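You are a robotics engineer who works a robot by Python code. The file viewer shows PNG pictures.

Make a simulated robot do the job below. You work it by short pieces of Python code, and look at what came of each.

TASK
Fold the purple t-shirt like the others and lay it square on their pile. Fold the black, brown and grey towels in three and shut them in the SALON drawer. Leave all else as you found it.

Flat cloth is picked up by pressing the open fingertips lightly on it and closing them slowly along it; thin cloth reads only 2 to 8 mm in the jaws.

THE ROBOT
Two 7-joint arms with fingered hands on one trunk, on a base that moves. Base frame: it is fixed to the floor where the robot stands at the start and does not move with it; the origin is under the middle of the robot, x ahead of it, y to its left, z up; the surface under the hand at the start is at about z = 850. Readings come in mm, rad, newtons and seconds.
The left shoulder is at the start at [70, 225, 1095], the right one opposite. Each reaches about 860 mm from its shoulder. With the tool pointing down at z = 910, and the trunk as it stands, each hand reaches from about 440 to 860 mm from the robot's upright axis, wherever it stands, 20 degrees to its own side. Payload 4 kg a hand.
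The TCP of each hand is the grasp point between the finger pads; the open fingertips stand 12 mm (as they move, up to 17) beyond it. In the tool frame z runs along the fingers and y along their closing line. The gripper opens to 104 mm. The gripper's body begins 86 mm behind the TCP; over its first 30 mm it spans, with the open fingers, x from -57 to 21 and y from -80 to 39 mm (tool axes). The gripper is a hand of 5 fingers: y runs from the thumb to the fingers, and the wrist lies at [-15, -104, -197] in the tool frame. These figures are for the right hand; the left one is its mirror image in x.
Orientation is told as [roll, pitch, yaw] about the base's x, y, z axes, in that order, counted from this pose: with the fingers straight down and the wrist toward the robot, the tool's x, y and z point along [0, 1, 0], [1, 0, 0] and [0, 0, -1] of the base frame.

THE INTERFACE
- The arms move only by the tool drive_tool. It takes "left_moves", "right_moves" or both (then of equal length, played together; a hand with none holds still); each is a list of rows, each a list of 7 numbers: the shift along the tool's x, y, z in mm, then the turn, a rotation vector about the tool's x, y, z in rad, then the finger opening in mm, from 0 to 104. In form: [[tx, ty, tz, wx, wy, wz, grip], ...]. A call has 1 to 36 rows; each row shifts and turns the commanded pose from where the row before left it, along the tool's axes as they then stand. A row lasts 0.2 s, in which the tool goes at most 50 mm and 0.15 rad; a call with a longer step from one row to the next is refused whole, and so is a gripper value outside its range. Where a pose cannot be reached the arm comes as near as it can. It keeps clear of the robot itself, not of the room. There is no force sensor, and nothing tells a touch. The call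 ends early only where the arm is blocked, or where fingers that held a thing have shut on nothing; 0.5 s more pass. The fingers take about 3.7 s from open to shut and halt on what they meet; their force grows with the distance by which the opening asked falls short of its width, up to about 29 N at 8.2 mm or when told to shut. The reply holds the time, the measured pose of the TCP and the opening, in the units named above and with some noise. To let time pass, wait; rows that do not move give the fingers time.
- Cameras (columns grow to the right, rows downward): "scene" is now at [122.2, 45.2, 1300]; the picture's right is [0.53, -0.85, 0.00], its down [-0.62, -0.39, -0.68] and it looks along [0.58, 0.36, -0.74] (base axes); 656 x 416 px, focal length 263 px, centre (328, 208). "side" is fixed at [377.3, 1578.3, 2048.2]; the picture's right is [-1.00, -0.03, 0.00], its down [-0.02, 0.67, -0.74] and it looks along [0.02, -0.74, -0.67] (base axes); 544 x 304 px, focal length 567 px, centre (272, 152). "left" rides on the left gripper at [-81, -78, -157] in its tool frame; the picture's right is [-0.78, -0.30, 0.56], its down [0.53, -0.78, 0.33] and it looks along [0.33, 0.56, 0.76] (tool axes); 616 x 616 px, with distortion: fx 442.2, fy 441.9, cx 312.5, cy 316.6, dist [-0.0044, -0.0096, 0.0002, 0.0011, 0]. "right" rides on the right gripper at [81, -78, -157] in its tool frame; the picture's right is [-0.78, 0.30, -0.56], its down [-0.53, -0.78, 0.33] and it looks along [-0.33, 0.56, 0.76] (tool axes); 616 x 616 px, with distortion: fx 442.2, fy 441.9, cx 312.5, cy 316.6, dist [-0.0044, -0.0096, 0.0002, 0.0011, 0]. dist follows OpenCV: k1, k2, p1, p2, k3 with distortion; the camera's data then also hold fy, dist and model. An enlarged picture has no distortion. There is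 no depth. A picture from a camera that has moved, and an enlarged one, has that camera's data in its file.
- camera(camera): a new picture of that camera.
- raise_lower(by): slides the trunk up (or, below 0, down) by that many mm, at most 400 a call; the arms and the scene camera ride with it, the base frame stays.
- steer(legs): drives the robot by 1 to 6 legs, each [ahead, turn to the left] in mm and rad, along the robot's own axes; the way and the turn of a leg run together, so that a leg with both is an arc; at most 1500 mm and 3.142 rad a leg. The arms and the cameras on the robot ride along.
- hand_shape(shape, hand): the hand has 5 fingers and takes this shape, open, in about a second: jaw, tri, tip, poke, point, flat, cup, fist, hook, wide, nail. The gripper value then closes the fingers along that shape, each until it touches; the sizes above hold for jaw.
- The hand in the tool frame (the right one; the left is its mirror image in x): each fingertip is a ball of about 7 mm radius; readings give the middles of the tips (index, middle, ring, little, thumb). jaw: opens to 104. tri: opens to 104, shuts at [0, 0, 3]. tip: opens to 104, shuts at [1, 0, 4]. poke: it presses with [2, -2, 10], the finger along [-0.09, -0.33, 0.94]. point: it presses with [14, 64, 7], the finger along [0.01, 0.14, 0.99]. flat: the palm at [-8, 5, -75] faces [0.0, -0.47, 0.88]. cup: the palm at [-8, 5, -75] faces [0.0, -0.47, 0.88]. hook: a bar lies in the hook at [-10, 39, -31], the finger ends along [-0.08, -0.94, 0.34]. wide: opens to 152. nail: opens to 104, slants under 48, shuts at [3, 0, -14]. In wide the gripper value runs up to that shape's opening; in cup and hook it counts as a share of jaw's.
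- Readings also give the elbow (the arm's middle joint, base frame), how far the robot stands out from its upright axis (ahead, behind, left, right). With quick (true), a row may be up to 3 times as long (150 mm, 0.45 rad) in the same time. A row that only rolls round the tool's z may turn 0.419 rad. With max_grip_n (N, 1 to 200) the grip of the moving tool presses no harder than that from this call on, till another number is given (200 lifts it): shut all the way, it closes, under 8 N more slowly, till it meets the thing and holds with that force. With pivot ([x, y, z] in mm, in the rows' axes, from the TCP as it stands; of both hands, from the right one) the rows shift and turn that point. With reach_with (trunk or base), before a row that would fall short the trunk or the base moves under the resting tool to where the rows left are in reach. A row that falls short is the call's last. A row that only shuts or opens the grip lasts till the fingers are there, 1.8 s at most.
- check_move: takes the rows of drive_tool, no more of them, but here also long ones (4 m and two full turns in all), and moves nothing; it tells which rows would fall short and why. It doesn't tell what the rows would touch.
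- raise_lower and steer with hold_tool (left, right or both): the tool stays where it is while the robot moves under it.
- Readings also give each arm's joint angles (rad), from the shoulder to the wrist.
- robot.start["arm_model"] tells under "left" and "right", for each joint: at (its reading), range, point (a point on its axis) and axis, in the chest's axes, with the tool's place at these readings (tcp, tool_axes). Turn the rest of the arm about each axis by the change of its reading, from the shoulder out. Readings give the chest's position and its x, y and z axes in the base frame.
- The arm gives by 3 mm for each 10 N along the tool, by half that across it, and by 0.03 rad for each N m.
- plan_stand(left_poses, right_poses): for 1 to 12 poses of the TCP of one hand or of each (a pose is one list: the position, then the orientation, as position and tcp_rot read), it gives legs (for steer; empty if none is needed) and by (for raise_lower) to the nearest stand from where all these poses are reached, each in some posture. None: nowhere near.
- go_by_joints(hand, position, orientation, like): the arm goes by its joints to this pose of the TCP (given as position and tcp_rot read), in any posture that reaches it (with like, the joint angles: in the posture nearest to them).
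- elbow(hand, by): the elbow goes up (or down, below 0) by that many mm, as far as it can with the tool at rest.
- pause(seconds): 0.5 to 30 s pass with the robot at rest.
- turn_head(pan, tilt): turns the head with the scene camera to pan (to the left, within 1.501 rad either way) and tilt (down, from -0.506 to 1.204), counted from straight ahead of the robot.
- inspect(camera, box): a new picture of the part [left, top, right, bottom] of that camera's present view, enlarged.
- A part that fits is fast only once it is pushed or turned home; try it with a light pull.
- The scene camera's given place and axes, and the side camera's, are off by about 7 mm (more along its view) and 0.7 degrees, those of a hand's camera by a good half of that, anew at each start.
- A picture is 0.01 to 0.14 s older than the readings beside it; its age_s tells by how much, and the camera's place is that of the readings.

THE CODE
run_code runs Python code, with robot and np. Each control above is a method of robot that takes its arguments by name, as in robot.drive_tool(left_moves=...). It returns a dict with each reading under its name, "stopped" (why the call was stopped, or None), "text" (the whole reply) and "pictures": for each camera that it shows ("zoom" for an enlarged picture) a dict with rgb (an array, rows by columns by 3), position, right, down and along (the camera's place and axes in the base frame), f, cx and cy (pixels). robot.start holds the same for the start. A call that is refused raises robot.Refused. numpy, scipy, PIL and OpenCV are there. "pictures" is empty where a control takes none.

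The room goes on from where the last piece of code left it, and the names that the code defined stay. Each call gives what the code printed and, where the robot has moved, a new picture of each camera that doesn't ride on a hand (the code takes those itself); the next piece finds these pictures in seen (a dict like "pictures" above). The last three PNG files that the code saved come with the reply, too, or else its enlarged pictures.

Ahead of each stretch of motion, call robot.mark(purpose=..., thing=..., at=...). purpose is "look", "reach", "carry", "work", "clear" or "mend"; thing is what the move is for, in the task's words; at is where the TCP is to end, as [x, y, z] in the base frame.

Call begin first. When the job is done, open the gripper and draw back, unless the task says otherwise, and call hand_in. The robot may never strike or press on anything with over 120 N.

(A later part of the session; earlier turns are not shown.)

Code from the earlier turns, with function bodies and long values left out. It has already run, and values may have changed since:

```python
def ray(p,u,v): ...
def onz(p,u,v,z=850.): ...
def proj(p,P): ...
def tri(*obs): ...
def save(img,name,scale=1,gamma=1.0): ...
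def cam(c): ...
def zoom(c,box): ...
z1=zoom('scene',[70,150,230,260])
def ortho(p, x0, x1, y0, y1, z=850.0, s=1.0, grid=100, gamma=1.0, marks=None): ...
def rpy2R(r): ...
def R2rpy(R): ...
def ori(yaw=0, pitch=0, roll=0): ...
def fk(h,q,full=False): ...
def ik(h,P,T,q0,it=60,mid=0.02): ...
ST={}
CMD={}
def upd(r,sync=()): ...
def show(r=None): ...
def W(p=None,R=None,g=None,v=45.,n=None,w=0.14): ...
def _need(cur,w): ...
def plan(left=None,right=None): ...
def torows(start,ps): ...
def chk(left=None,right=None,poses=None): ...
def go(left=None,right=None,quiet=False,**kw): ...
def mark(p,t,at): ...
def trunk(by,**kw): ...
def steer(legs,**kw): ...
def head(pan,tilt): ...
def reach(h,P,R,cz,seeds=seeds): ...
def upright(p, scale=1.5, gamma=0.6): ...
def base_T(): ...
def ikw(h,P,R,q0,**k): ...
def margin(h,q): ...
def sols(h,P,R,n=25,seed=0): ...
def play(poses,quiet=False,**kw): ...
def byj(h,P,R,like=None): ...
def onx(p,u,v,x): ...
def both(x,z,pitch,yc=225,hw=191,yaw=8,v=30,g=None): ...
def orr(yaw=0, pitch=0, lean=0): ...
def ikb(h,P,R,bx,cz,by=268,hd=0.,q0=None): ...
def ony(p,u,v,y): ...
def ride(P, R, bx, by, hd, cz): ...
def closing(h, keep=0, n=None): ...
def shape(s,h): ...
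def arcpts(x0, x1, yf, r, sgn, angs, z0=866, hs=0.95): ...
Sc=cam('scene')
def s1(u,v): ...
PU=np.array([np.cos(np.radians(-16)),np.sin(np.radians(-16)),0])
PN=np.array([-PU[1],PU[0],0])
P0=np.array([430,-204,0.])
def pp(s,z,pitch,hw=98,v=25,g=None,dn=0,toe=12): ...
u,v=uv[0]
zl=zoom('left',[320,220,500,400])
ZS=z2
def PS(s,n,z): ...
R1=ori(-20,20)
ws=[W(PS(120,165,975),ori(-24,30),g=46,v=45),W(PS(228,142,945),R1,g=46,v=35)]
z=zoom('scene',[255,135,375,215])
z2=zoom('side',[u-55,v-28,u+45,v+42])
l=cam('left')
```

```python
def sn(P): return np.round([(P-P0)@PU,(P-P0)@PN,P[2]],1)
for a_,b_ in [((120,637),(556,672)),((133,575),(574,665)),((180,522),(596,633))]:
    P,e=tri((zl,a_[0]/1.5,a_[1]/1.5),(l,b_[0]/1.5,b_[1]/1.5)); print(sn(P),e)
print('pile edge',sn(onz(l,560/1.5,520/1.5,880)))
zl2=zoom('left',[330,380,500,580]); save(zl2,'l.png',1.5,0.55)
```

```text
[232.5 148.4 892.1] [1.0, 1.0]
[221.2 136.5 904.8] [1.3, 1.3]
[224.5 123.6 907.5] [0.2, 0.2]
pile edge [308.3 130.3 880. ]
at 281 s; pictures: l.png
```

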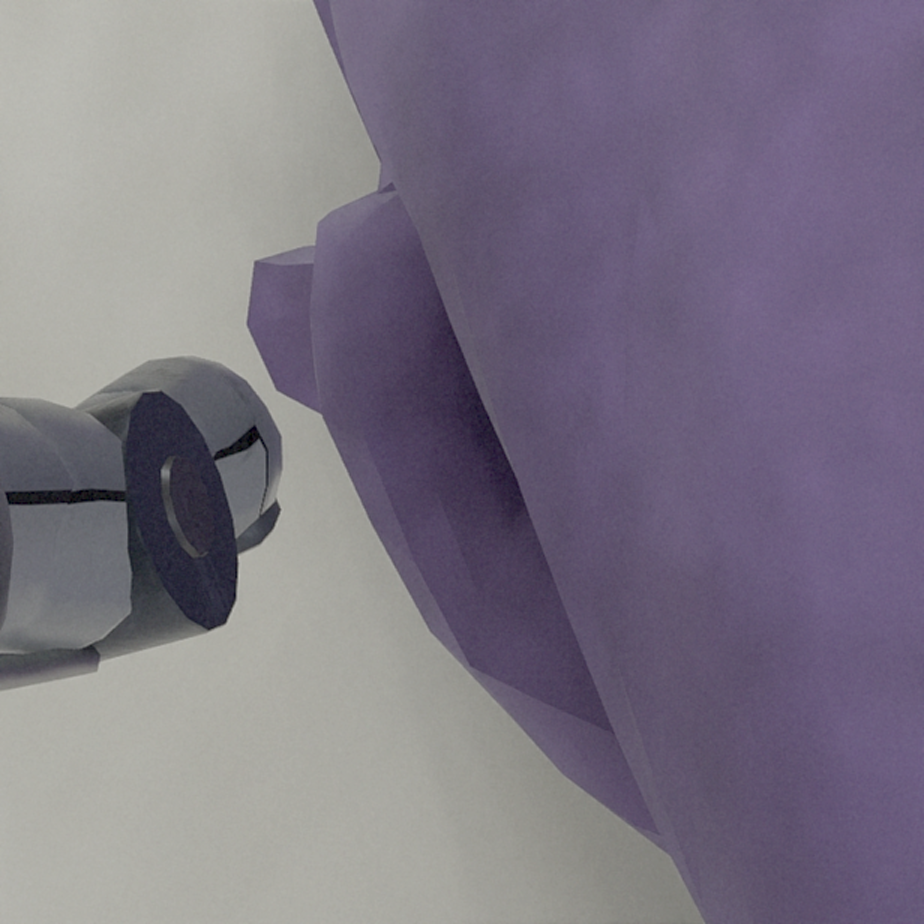

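```python
R1=ori(-18,15)
mark('mend','purple t-shirt',PS(226,138,897))
go([W(PS(226,138,897),R1,g=44,v=18)],None,quiet=True)
go(closing('left',0),None)
z2=zoom('side',[u-55,v-28,u+45,v+42]); save(z2,'b.png',1.6,0.55)
zl2=zoom('left',[230,300,500,580]); save(zl2,'l.png',1.5,0.55)
```

```text
left [ 685.4 -134.4  896.5] rpy [  0.11 -15.13 -18.28] gap 7.9 q [0.552, 0.178, -0.696, 1.07, -0.281, -0.808, 1.033] elbow [372.0, 178.0, 1119.0]
right [ 343.8 -317.8  974.8] rpy [ -0.29 -40.11  -4.01] gap 39.8 q [-0.297, 0.574, -0.3, 1.925, 0.323, -0.098, 0.101] elbow [-168.0, -289.0, 1116.0]
t 286.4 base [21.0, 64.6, -0.505] chest [19.2, 63.4, 1389.8]
at 286 s; pictures: scene, side, b.png, l.png
```

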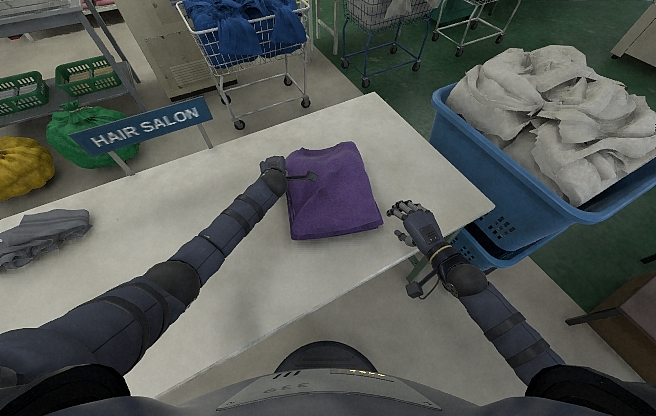

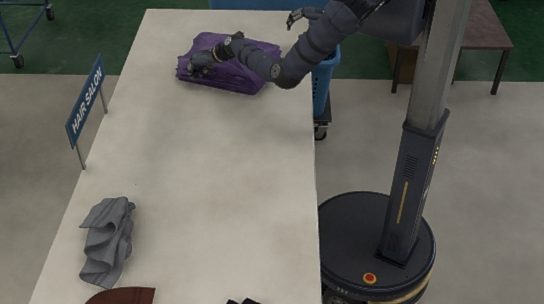

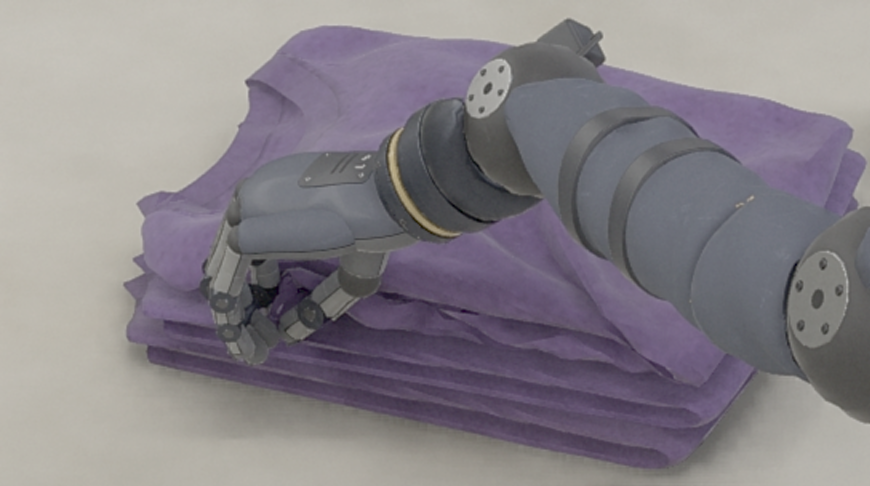

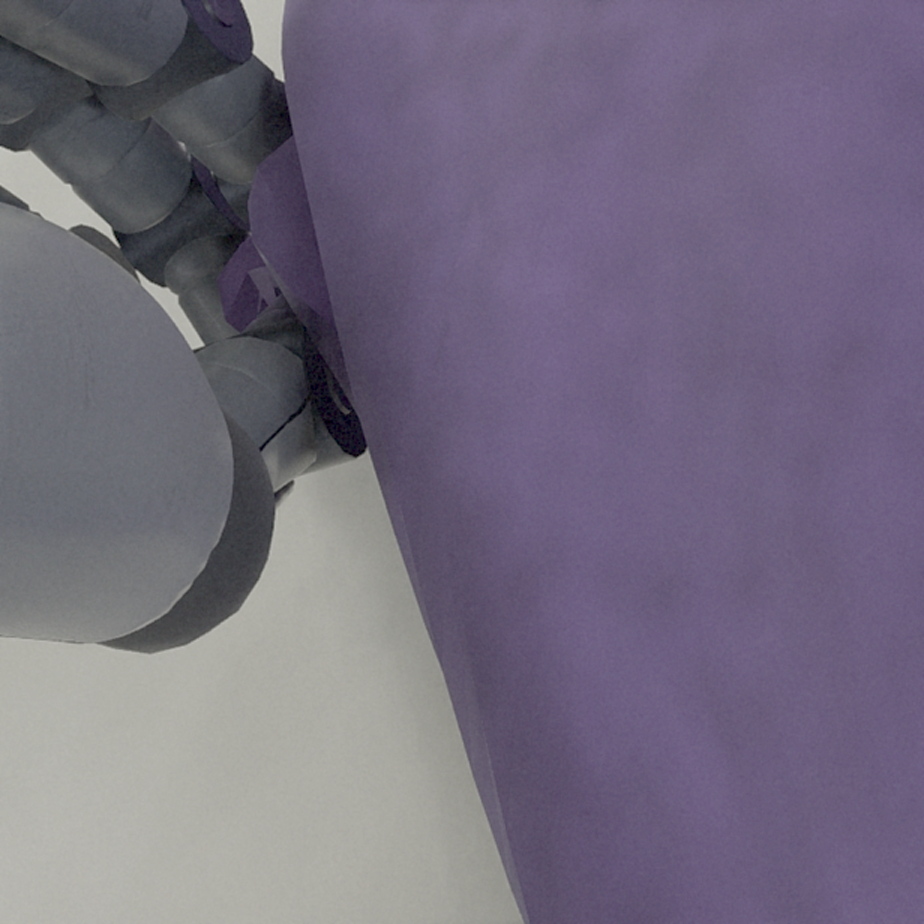

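```python
mark('mend','purple t-shirt',PS(262,142,901))
go([W(PS(240,141,901),R1,v=10),W(PS(262,142,901),R1,v=12)],None)
z=zoom('scene',[250,125,410,260]); save(z,'a.png',1.5,0.6)
z2=zoom('side',[u-55,v-28,u+45,v+42]); save(z2,'b.png',1.6,0.55)
zl2=zoom('left',[230,230,616,616]); save(zl2,'l.png',1.3,0.55)
```

```text
left [ 721.  -141.3  899.5] rpy [  0.17 -14.9  -17.99] gap 2.9 q [0.654, 0.136, -0.682, 0.885, -0.251, -0.724, 1.007] elbow [391.0, 153.0, 1138.0]
right [ 344.  -317.9  974.6] rpy [ -0.29 -40.11  -4.01] gap 39.8 q [-0.297, 0.574, -0.3, 1.925, 0.323, -0.098, 0.099] elbow [-168.0, -289.0, 1116.0]
t 287.7 base [21.0, 64.6, -0.505] chest [19.5, 63.3, 1389.8]
at 288 s; pictures: scene, side, a.png, b.png, l.png
```

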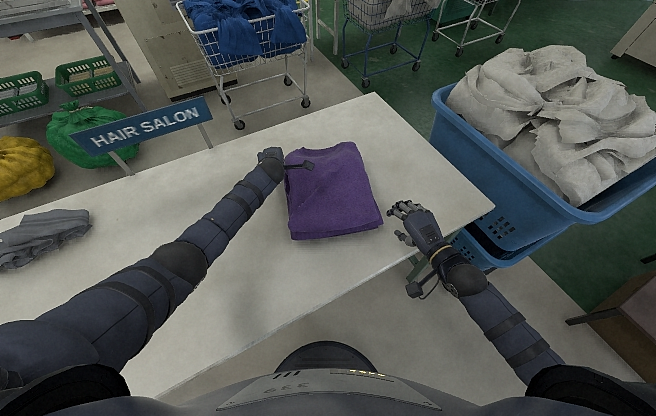

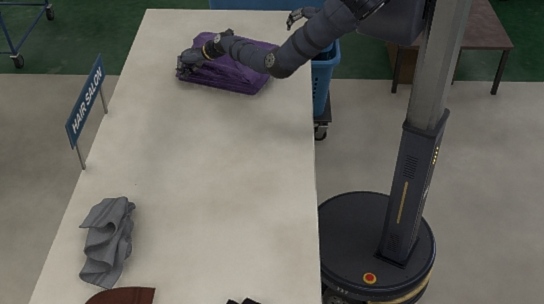

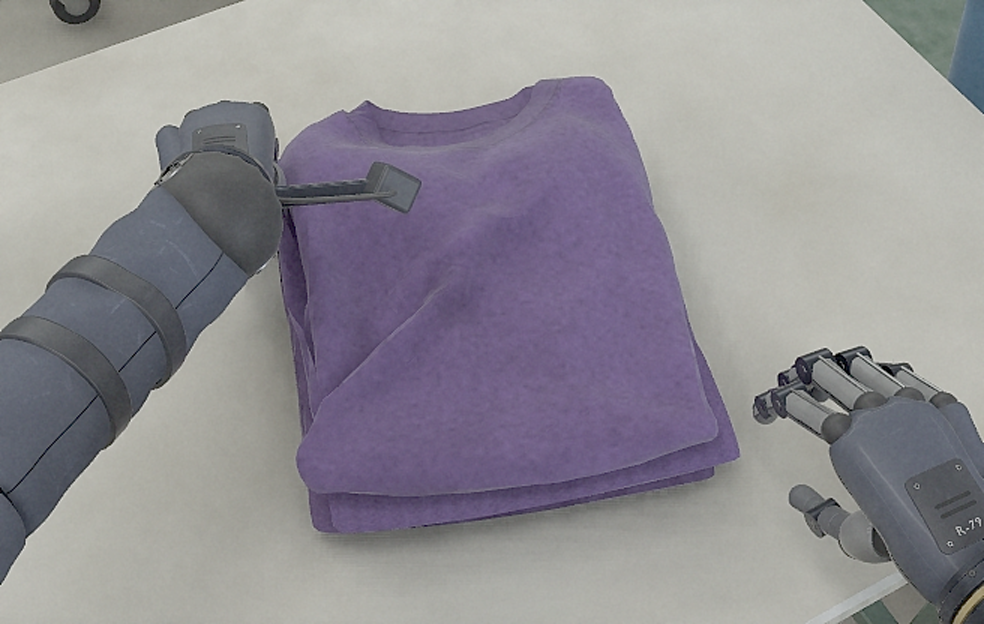

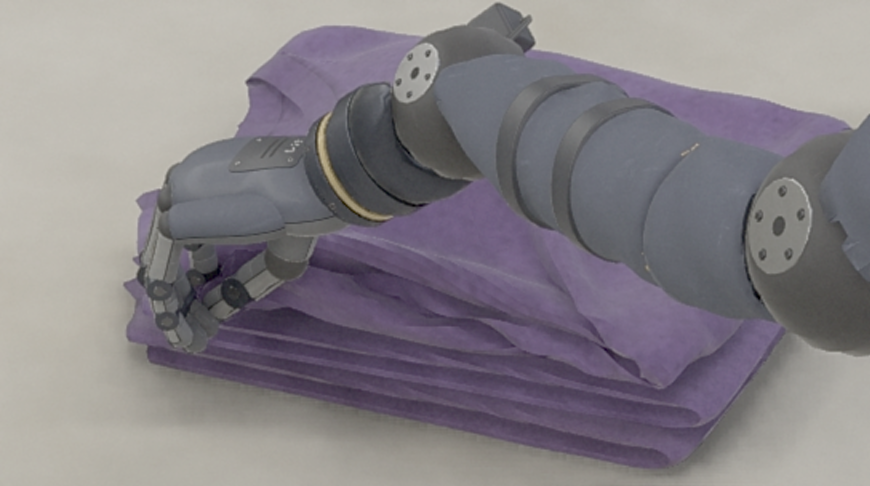

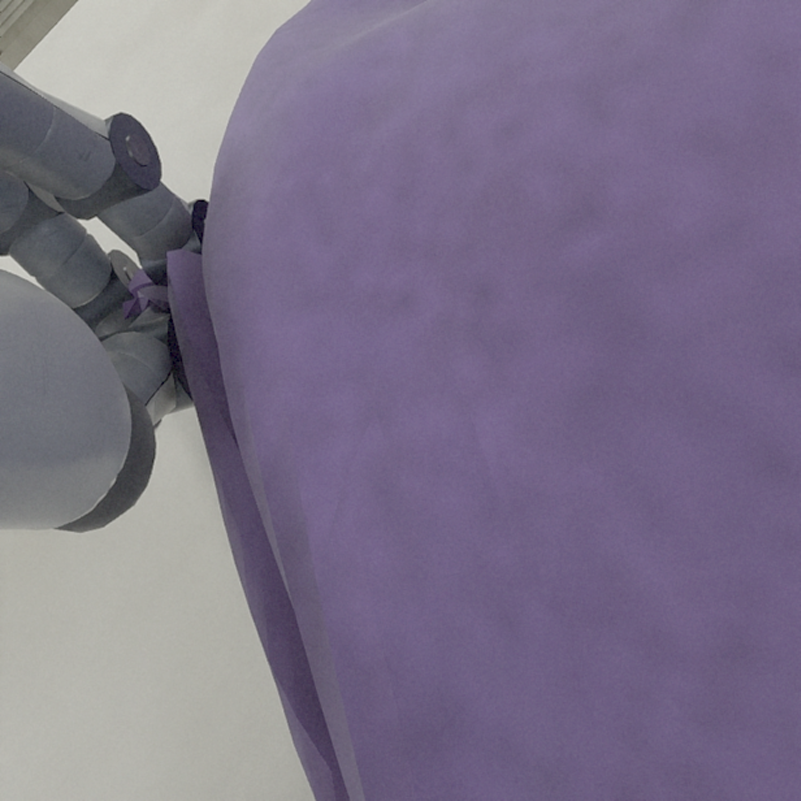

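```python
mark('mend','purple t-shirt',PS(258,133,899))
go([W(PS(258,133,899),R1,v=8)],None,quiet=True)
mark('clear','purple t-shirt',PS(200,200,980))
go([W(PS(258,134,901),R1,g=24,n=5),W(PS(256,160,912),R1,g=30,v=12),W(PS(180,205,975),ori(-20,22),g=40,v=40)],None)
z=zoom('scene',[250,125,410,260]); save(z,'a.png',1.5,0.6)
z2=zoom('side',[u-55,v-28,u+45,v+42]); save(z2,'b.png',1.6,0.55)
l=cam('left'); save(l,'l.png',1.5,0.6)
```

```text
left [658.7 -56.9 974.9] rpy [ -0.11 -22.   -19.71] gap 39.8 q [0.339, 0.447, -0.634, 1.639, -0.25, -0.955, 0.995] elbow [354.0, 287.0, 1110.0]
right [ 343.7 -317.4  975. ] rpy [ -0.4  -40.11  -4.01] gap 39.8 q [-0.297, 0.574, -0.3, 1.925, 0.323, -0.098, 0.101] elbow [-168.0, -289.0, 1116.0]
t 292.0 base [21.0, 64.6, -0.505] chest [19.0, 64.0, 1389.8]
at 292 s; pictures: scene, side, a.png, b.png, l.png
```

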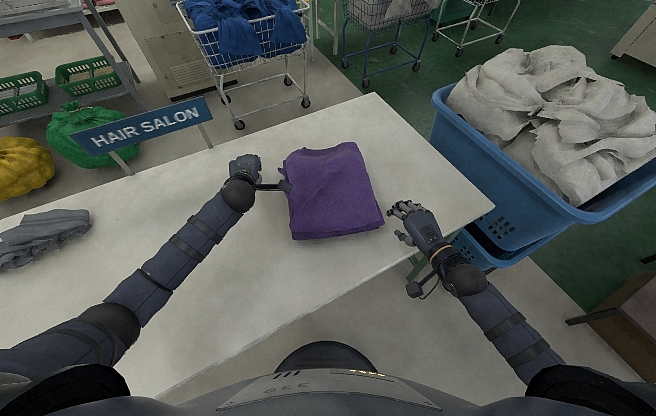

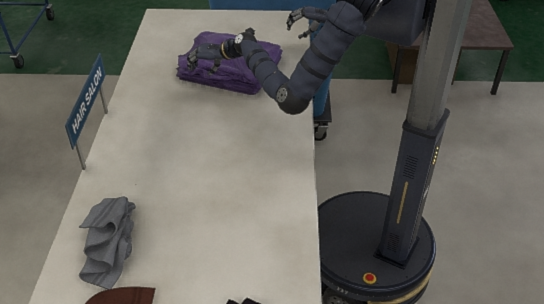

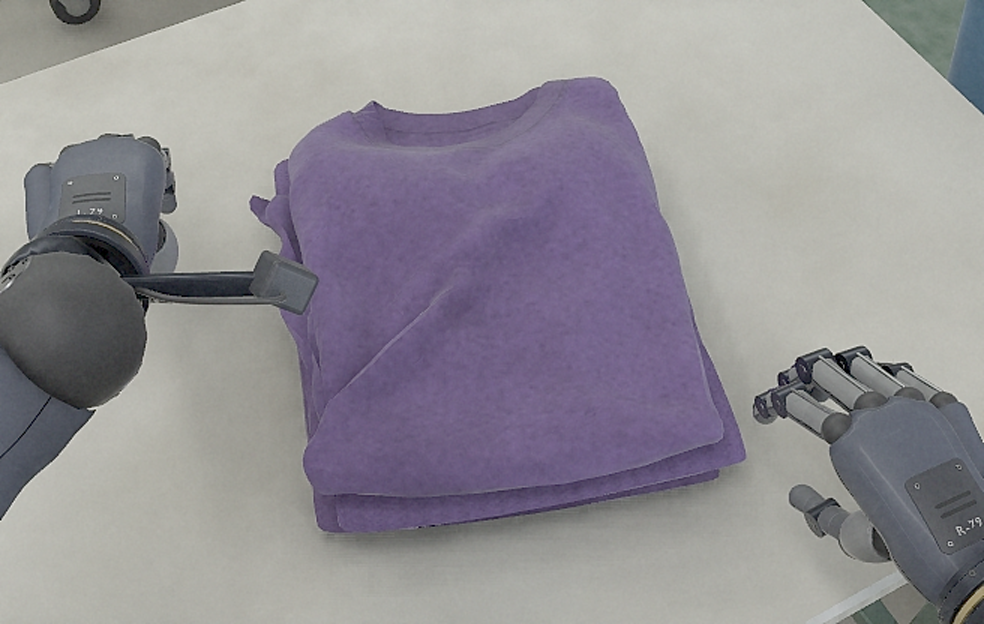

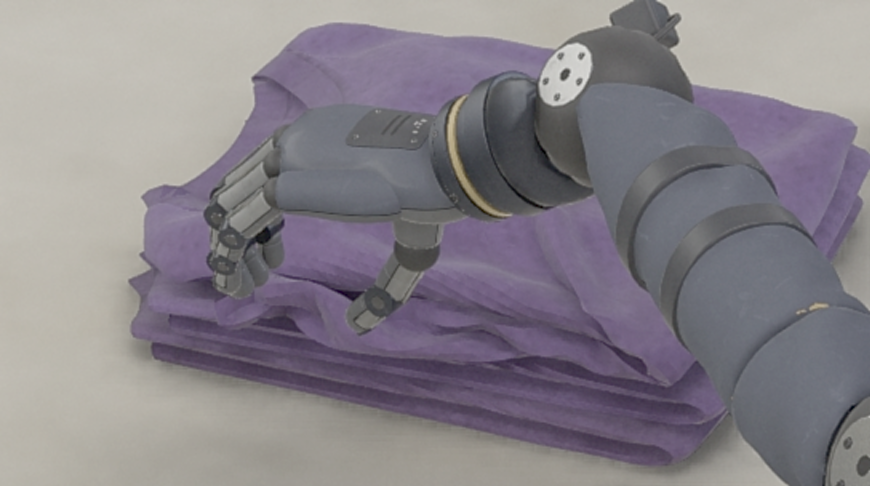

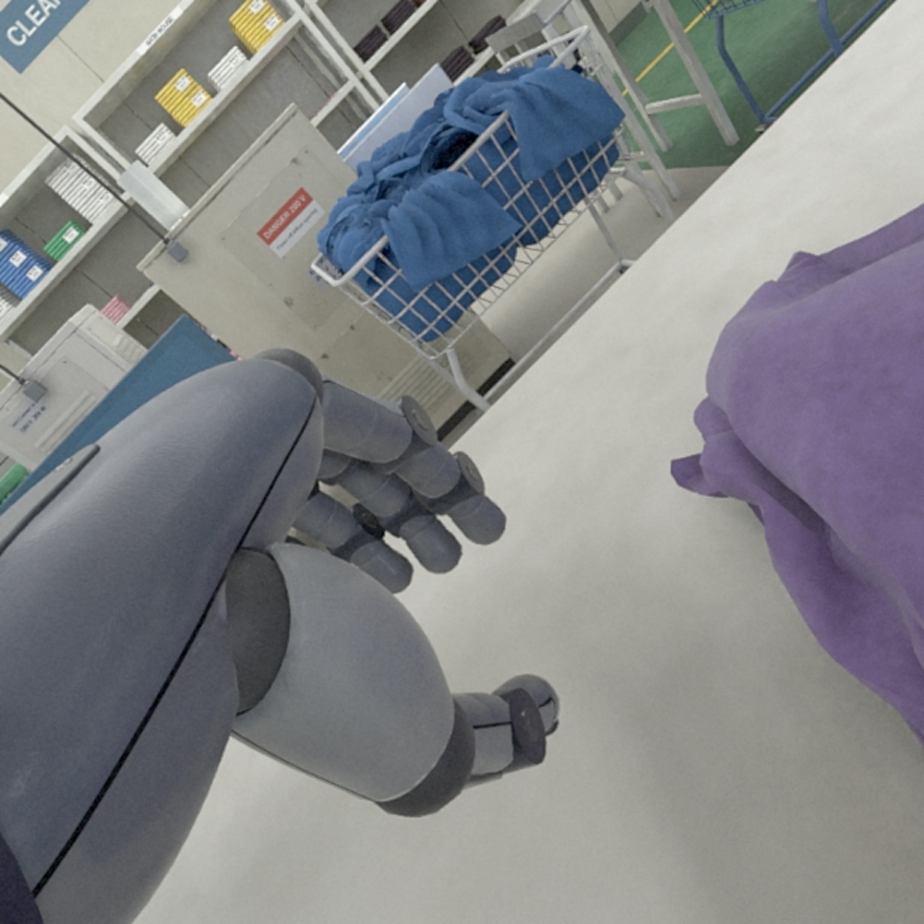

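```python
P,e=tri((z,251/1.5,199/1.5),(l,672/1.5,461/1.5)); print('tip',sn(P),e)
P,e=tri((z,372/1.5,101/1.5),(l,799/1.5,252/1.5)); print('collarL',sn(P),e)
for nm,(a_,b_),zz in [('nearL',(312,488),895),('nearR',(720,440),895),('shR',(605,80),895),('shL',(300,135),900),('midR',(690,310),895),('midL top',(318,360),905),('hem L',(283,318),892),('pile nearL',(317,528),878),('pile nearR',(745,462),878),('pile shL',(277,163),878)]:
    print(nm,sn(onz(z,a_/1.5,b_/1.5,zz)))
```

```text
tip [288.3 146.7 884. ] [4.5, 4.5]
collarL [345.2  42.7 903.3] [5.1, 5.1]
nearL [ 28.6 142.2 895. ]
nearR [   4.6 -121.9  895. ]
shR [ 340.6 -140.2  895. ]
shL [330.  105.9 900. ]
midR [ 108.8 -135.5  895. ]
midL top [117.9 123.6 905. ]
hem L [167.2 142.3 892. ]
pile nearL [  8.7 144.  878. ]
pile nearR [  -6.3 -138.5  878. ]
pile shL [326.3 127.2 878. ]
at 292 s; pictures: none, as the robot has not moved
```

```python
mark('look','black, brown and grey towels',list(CMD['left'][0]))
head(1.35,0.75)
p=cam('scene'); save(p,'a.png',2,0.6); SA=p
print(p['position'])
```

```text
[ 122.2  105.9 1601.1]
at 294 s; pictures: scene, side, a.png
```

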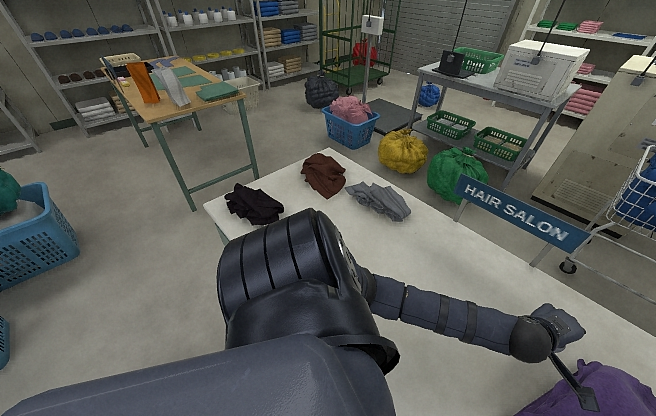

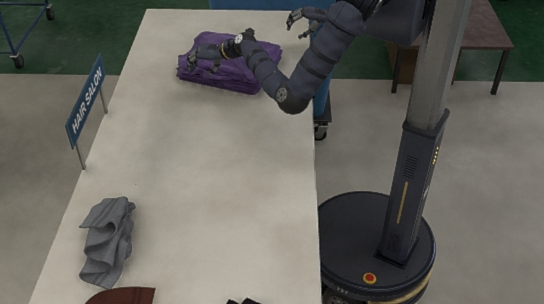

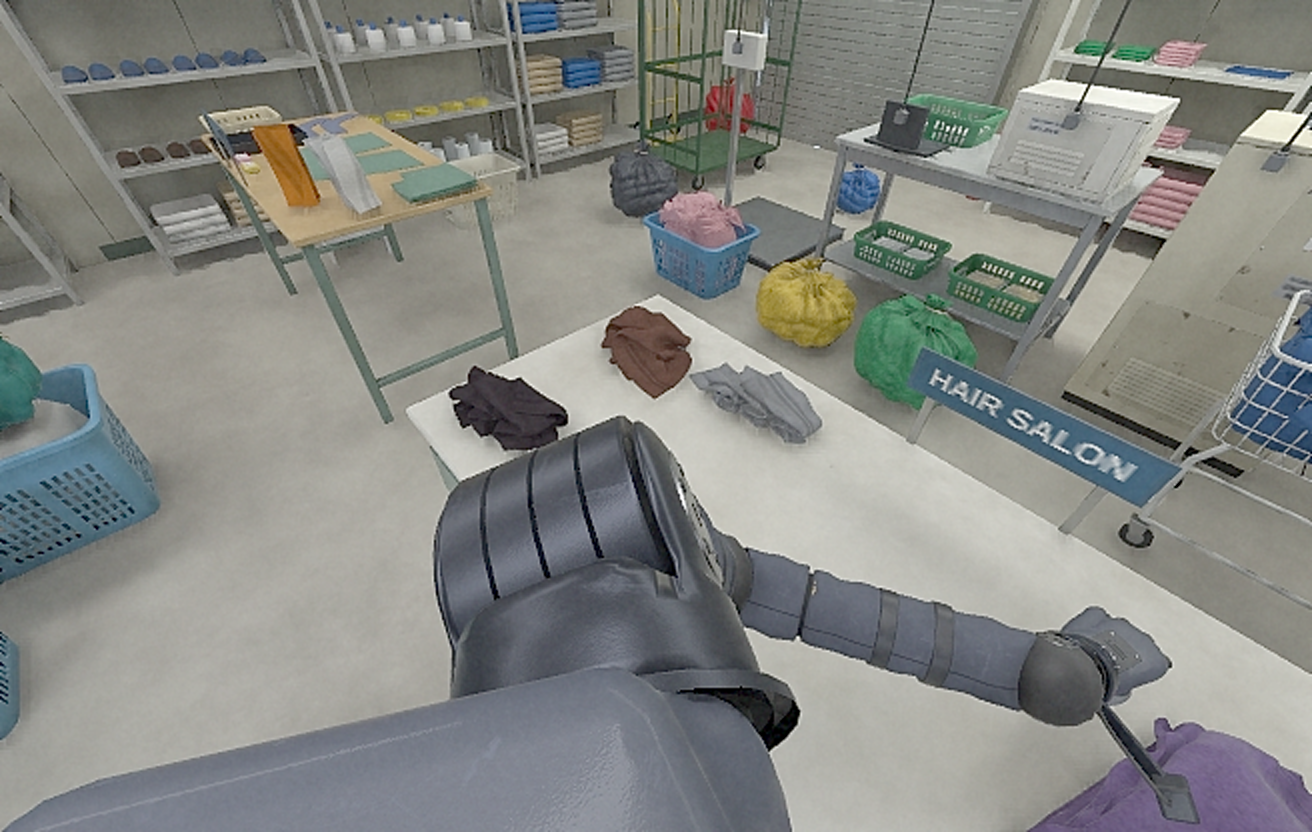

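```python
ZK=zoom('scene',[200,168,310,238]); save(ZK,'k.png',2,0.4)
ZB=zoom('scene',[270,140,380,210]); save(ZB,'br.png',2,0.5)
ZG=zoom('scene',[325,165,435,235]); save(ZG,'g.png',2,0.7)
```

```text
at 294 s; pictures: k.png, br.png, g.png
```

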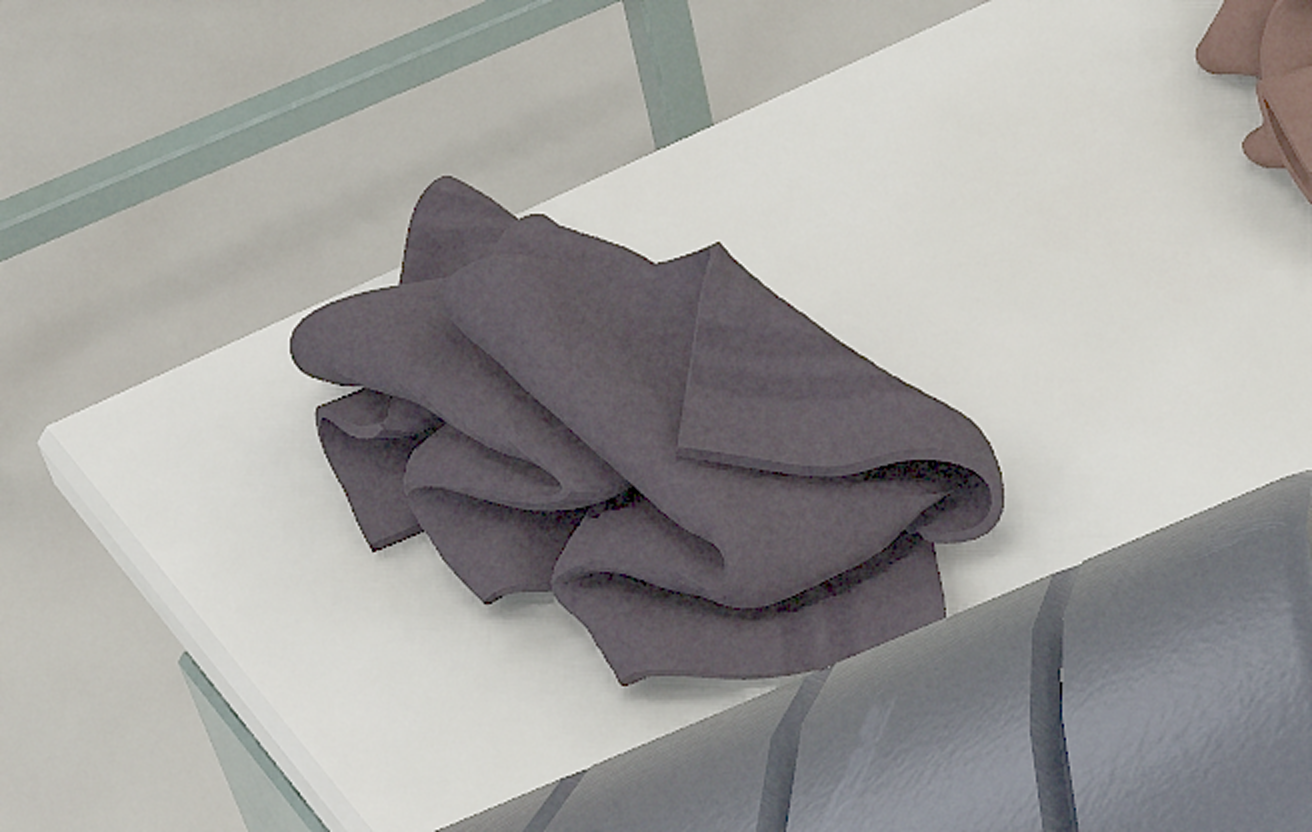

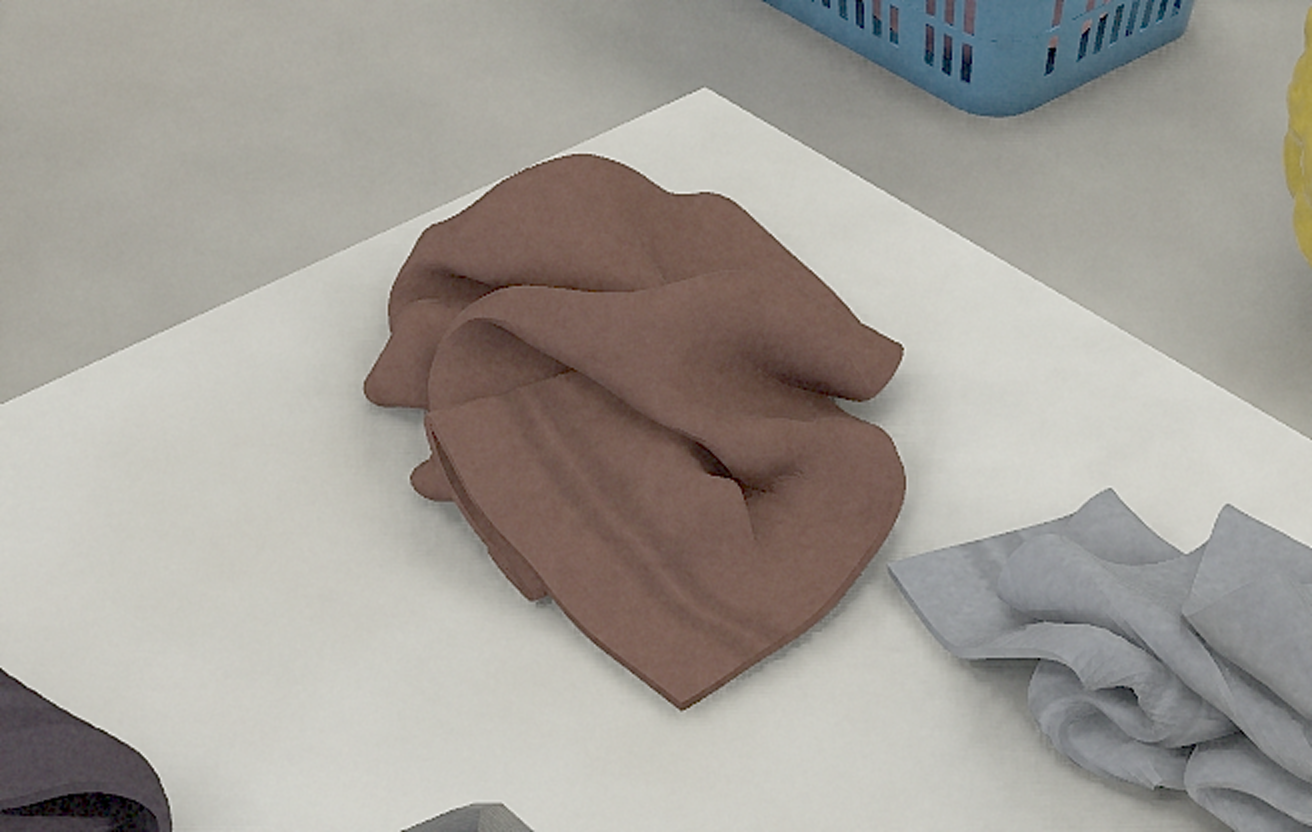

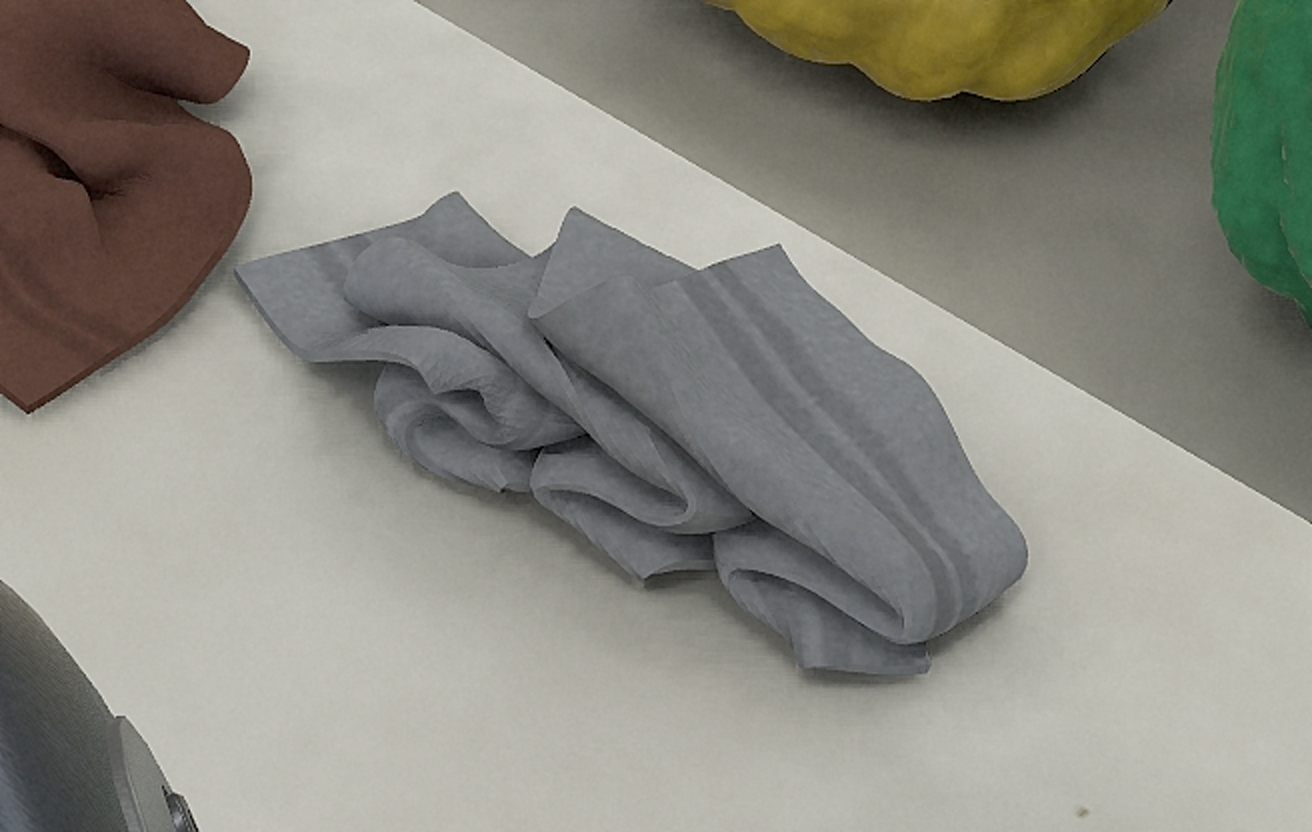

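```python
mark('reach','SALON drawer',[230,750,800])
head(-0.35,0.95)
steer([[0,1.95],[250,0.0]])
p=cam('scene'); save(p,'a.png',2,0.6); SB=p
show()
```

```text
left [-68.  951.9 974.3] rpy [  0.   -21.89  91.5 ] gap 39.8 q [0.349, 0.456, -0.649, 1.634, -0.246, -0.956, 1.009] elbow [-280.0, 545.0, 1112.0]
right [289.1 752.2 974.9] rpy [  0.   -39.99 107.09] gap 39.8 q [-0.295, 0.576, -0.3, 1.925, 0.326, -0.099, 0.103] elbow [449.0, 266.0, 1116.0]
t 303.1 base [54.2, 310.8, 1.442] chest [51.7, 311.0, 1389.8]
left [-68.  951.9 974.3] rpy [  0.   -21.89  91.5 ] gap 39.8 q [0.349, 0.456, -0.649, 1.634, -0.246, -0.956, 1.009] elbow [-280.0, 545.0, 1112.0]
right [289.1 752.2 974.9] rpy [  0.   -39.99 107.09] gap 39.8 q [-0.295, 0.576, -0.3, 1.925, 0.326, -0.099, 0.103] elbow [449.0, 266.0, 1116.0]
t 303.1 base [54.2, 310.8, 1.442] chest [51.7, 311.0, 1389.8]
at 303 s; pictures: scene, side, a.png
```

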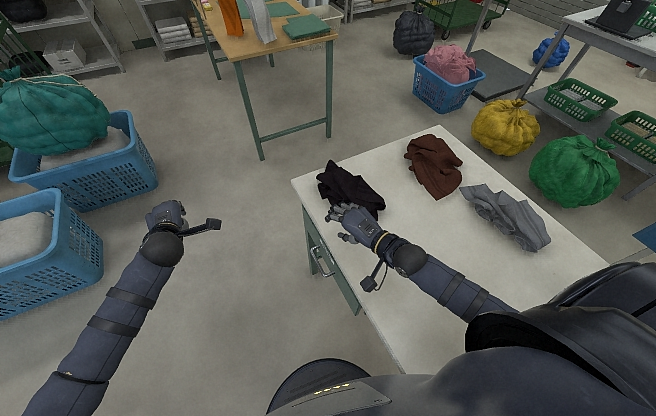

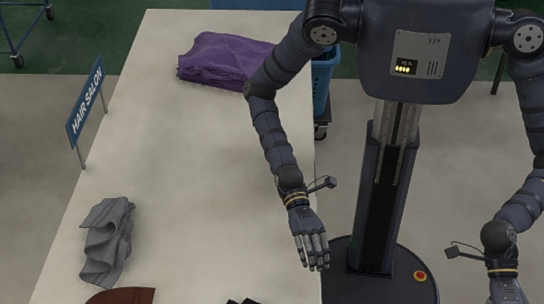

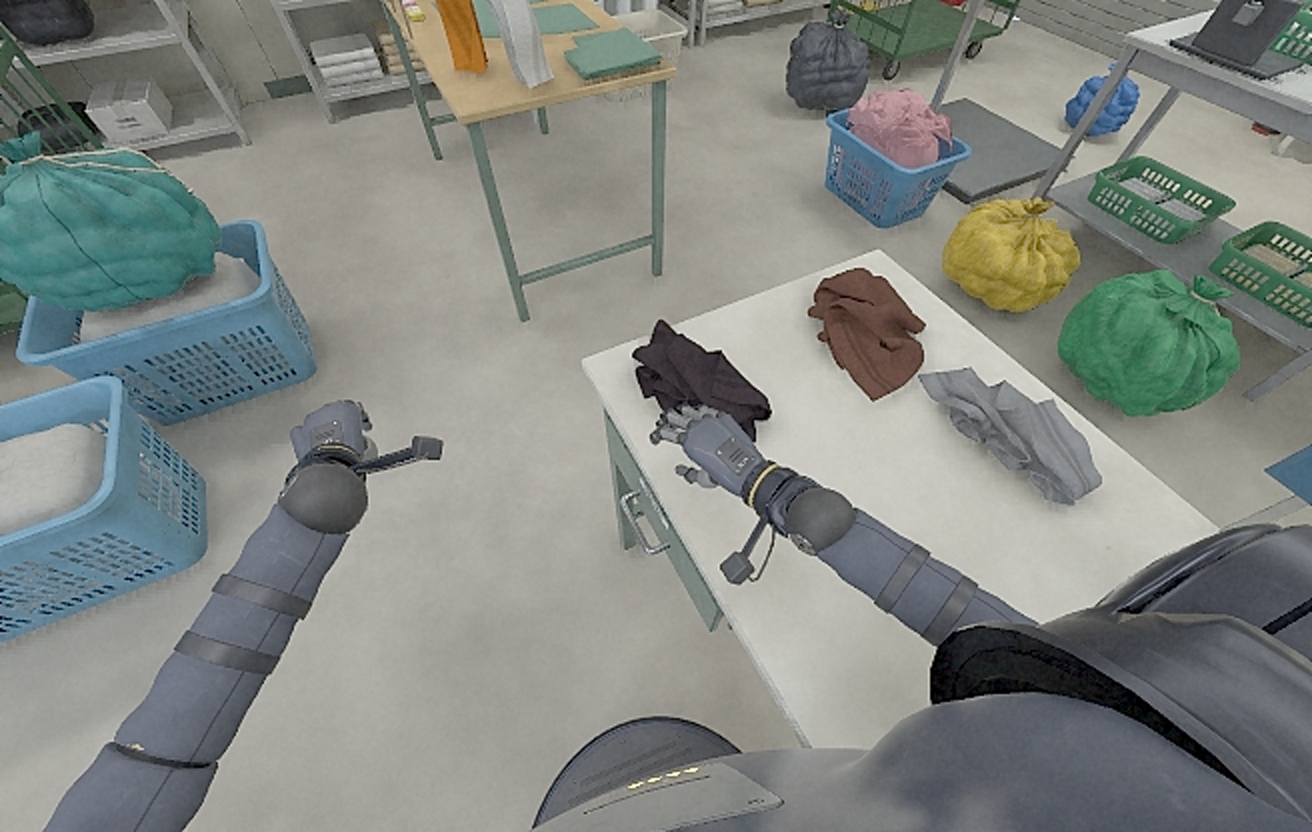

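```python
ZD=zoom('scene',[265,200,440,320]); save(ZD,'d.png',2,0.55)
ZB2=zoom('scene',[378,130,488,200]); save(ZB2,'br.png',2,0.5)
ZG2=zoom('scene',[450,180,560,255]); save(ZG2,'g.png',2,0.7)
ZK2=zoom('scene',[297,155,407,225])
print(SB['position'])
```

```text
[  94.1  429.1 1584.5]
at 303 s; pictures: d.png, br.png, g.png
```

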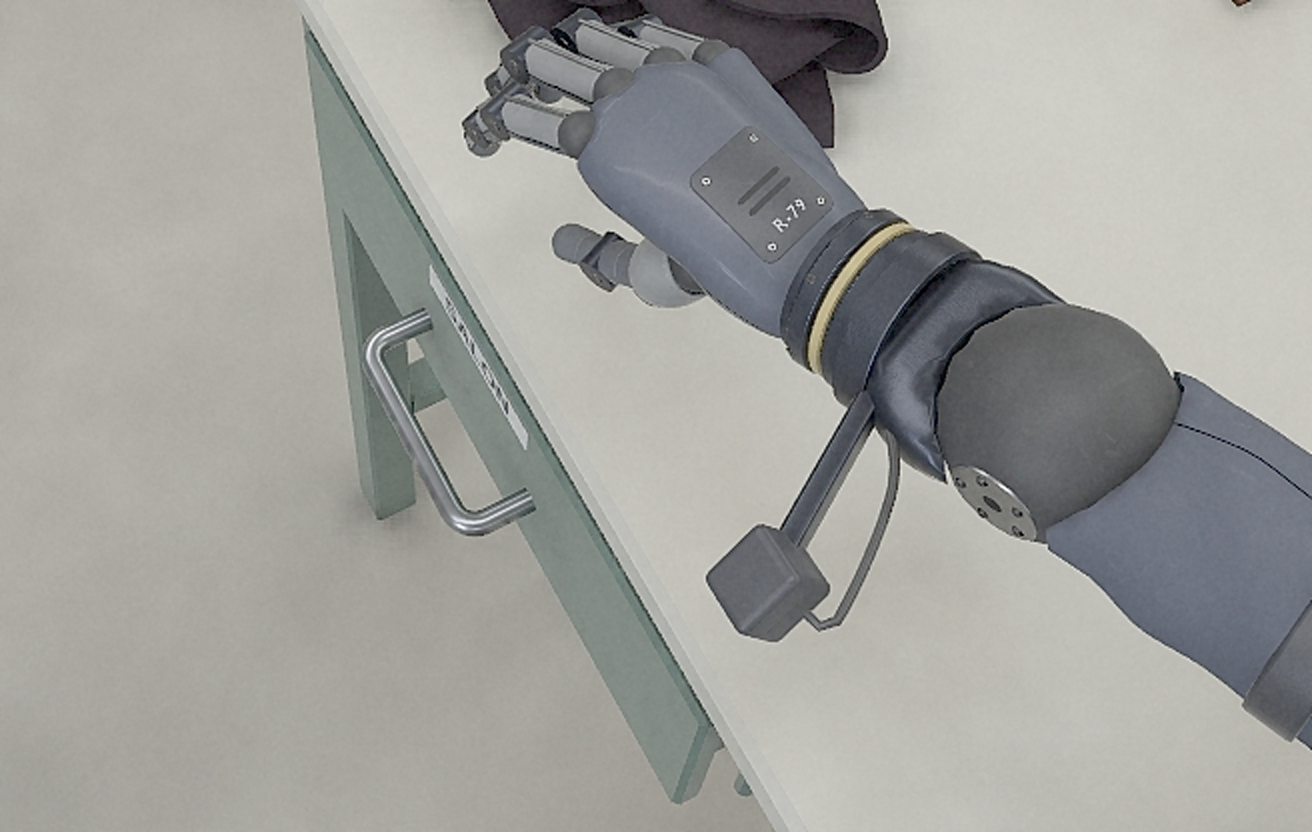

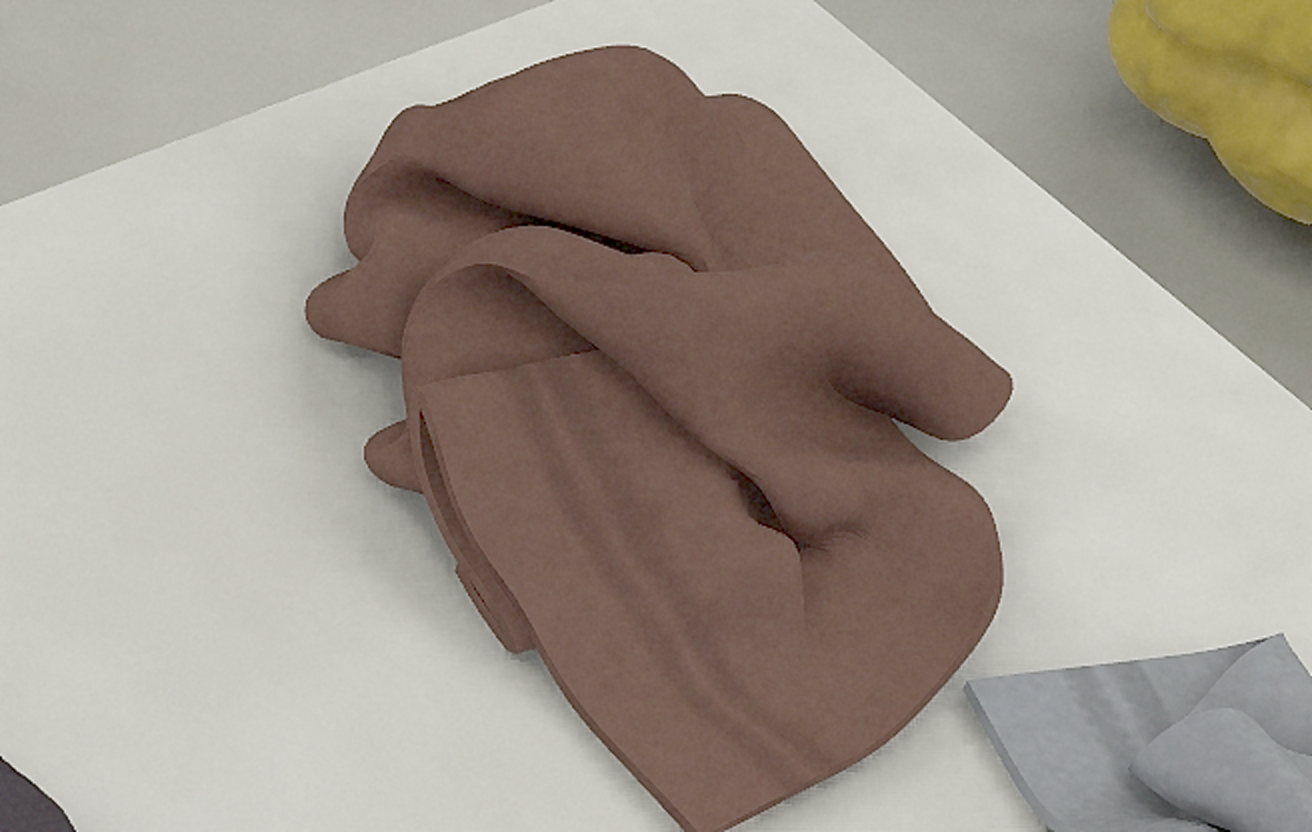

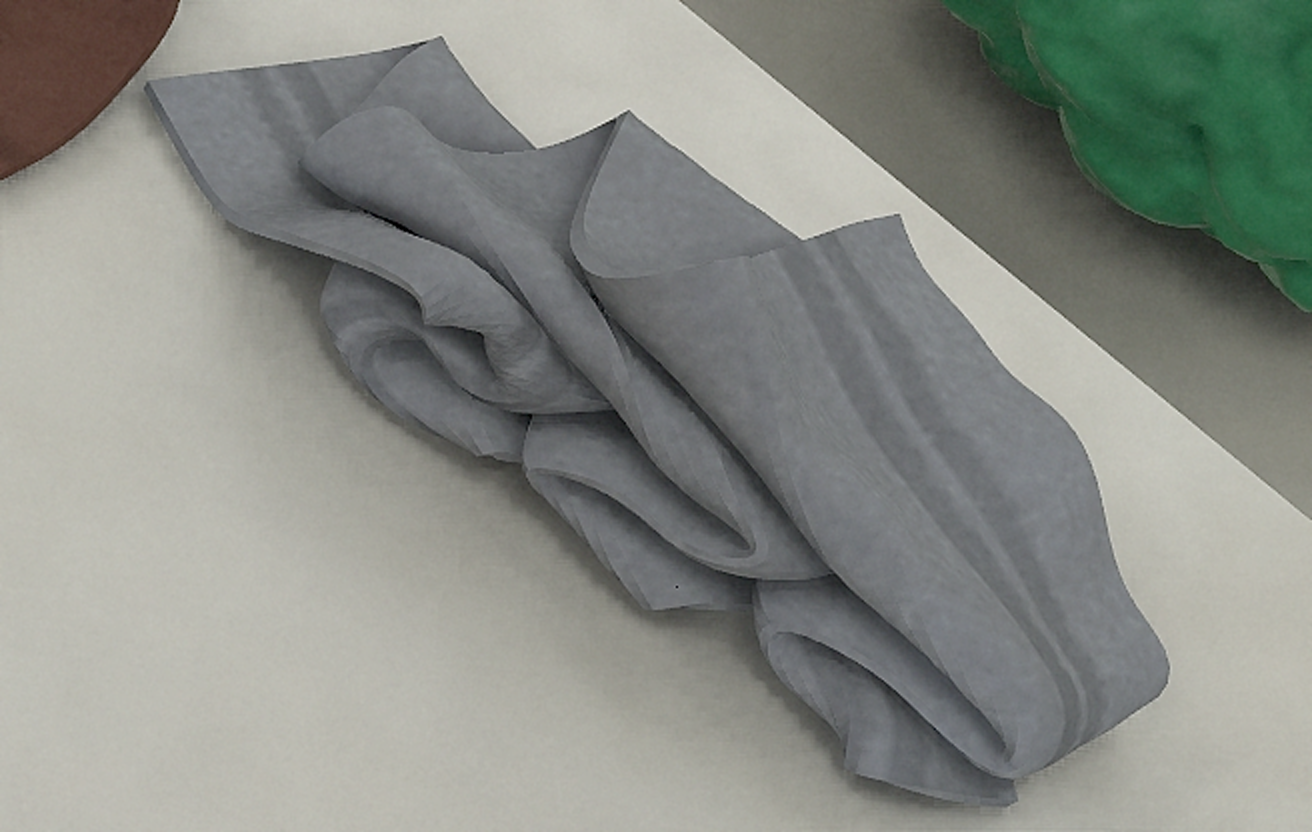

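```python
pics=[(k,v_) for k,v_ in list(globals().items()) if isinstance(v_,dict) and 'rgb' in v_ and 'position' in v_]
Hh=np.array([[230,750,760.]])
for k,v_ in pics:
    uv,zc=proj(v_,Hh); h_,w_=v_['rgb'].shape[:2]
    if zc[0]>0 and 0<uv[0,0]<w_ and 0<uv[0,1]<h_: print(k,np.round(v_['position']),np.round(uv[0]),round(v_['f']))
for k,v_ in robot.start['pictures'].items():
    uv,zc=proj(v_,Hh); print('start',k,np.round(v_['position']),np.round(uv[0]),zc)
print('table corner top',onz(ZK,45/2,428/2,850), 'edge',onz(ZD,790/2,800/2,850),onz(ZD,330/2,25/2,850))
for xf in (262,270,278):
    print(xf,'front TR',onx(ZD,698/2,728/2,xf),'BR',onx(ZD,672/2,800/2,xf),'TL',onx(ZD,304/2,25/2,xf),'postR',onx(ZD,530/2,502/2,xf),'postL',onx(ZD,428/2,320/2,xf))
```

```text
S0 [ 122.   45. 1300.] [128. 217.] 263
z1 [ 122.   45. 1300.] [245. 254.] 995
S1 [ 168.  267. 1298.] [ 41. 393.] 263
S [ 168.  267. 1638.] [146. 410.] 263
Sc [  97.  271. 1451.] [127. 327.] 263
p [  94.  429. 1584.] [319. 268.] 263
SA [ 122.  106. 1601.] [235. 272.] 263
SB [  94.  429. 1584.] [319. 268.] 263
ZD [  94.  429. 1584.] [214. 234.] 912
start scene [ 122.   45. 1300.] [128. 217.] [711.92]
start right [ 430.  105. 1268.] [-5189.   183.] [58.85]
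start left [ 255.  340. 1221.] [258. 679.] [473.86]
start side [ 377. 1578. 2048.] [337. 310.] [1473.26]
table corner top [ 276.71 1078.6   850.  ] edge [278.19 530.01 850.  ] [277.13 947.81 850.  ]
262 front TR [262.   570.13 845.67] BR [262.   571.18 728.29] TL [262.   942.87 865.37] postR [262.   706.38 777.01] postL [262.   811.96 777.76]
270 front TR [270.   576.85 810.47] BR [270.   577.95 687.49] TL [270.   967.35 831.11] postR [270.   719.59 738.53] postL [270.   830.21 739.32]
278 front TR [278.   583.57 775.26] BR [278.   584.72 646.7 ] TL [278.   991.83 796.84] postR [278.   732.81 700.06] postL [278.   848.45 700.88]
at 303 s; pictures: none, as the robot has not moved
```

```python
save(z1,'a.png',2,0.6)
def crop(p,u,v,r,k,name,g=0.6):
    a=p['rgb']; u0,v0=max(0,int(u-r)),max(0,int(v-r)); save(np.ascontiguousarray(a[v0:int(v+r),u0:int(u+r)]),name,k,g); print(name,u0,v0,k)
crop(Sc,127,327,70,6,'b.png')
```

```text
b.png 57 257 6
at 303 s; pictures: a.png, b.png
```

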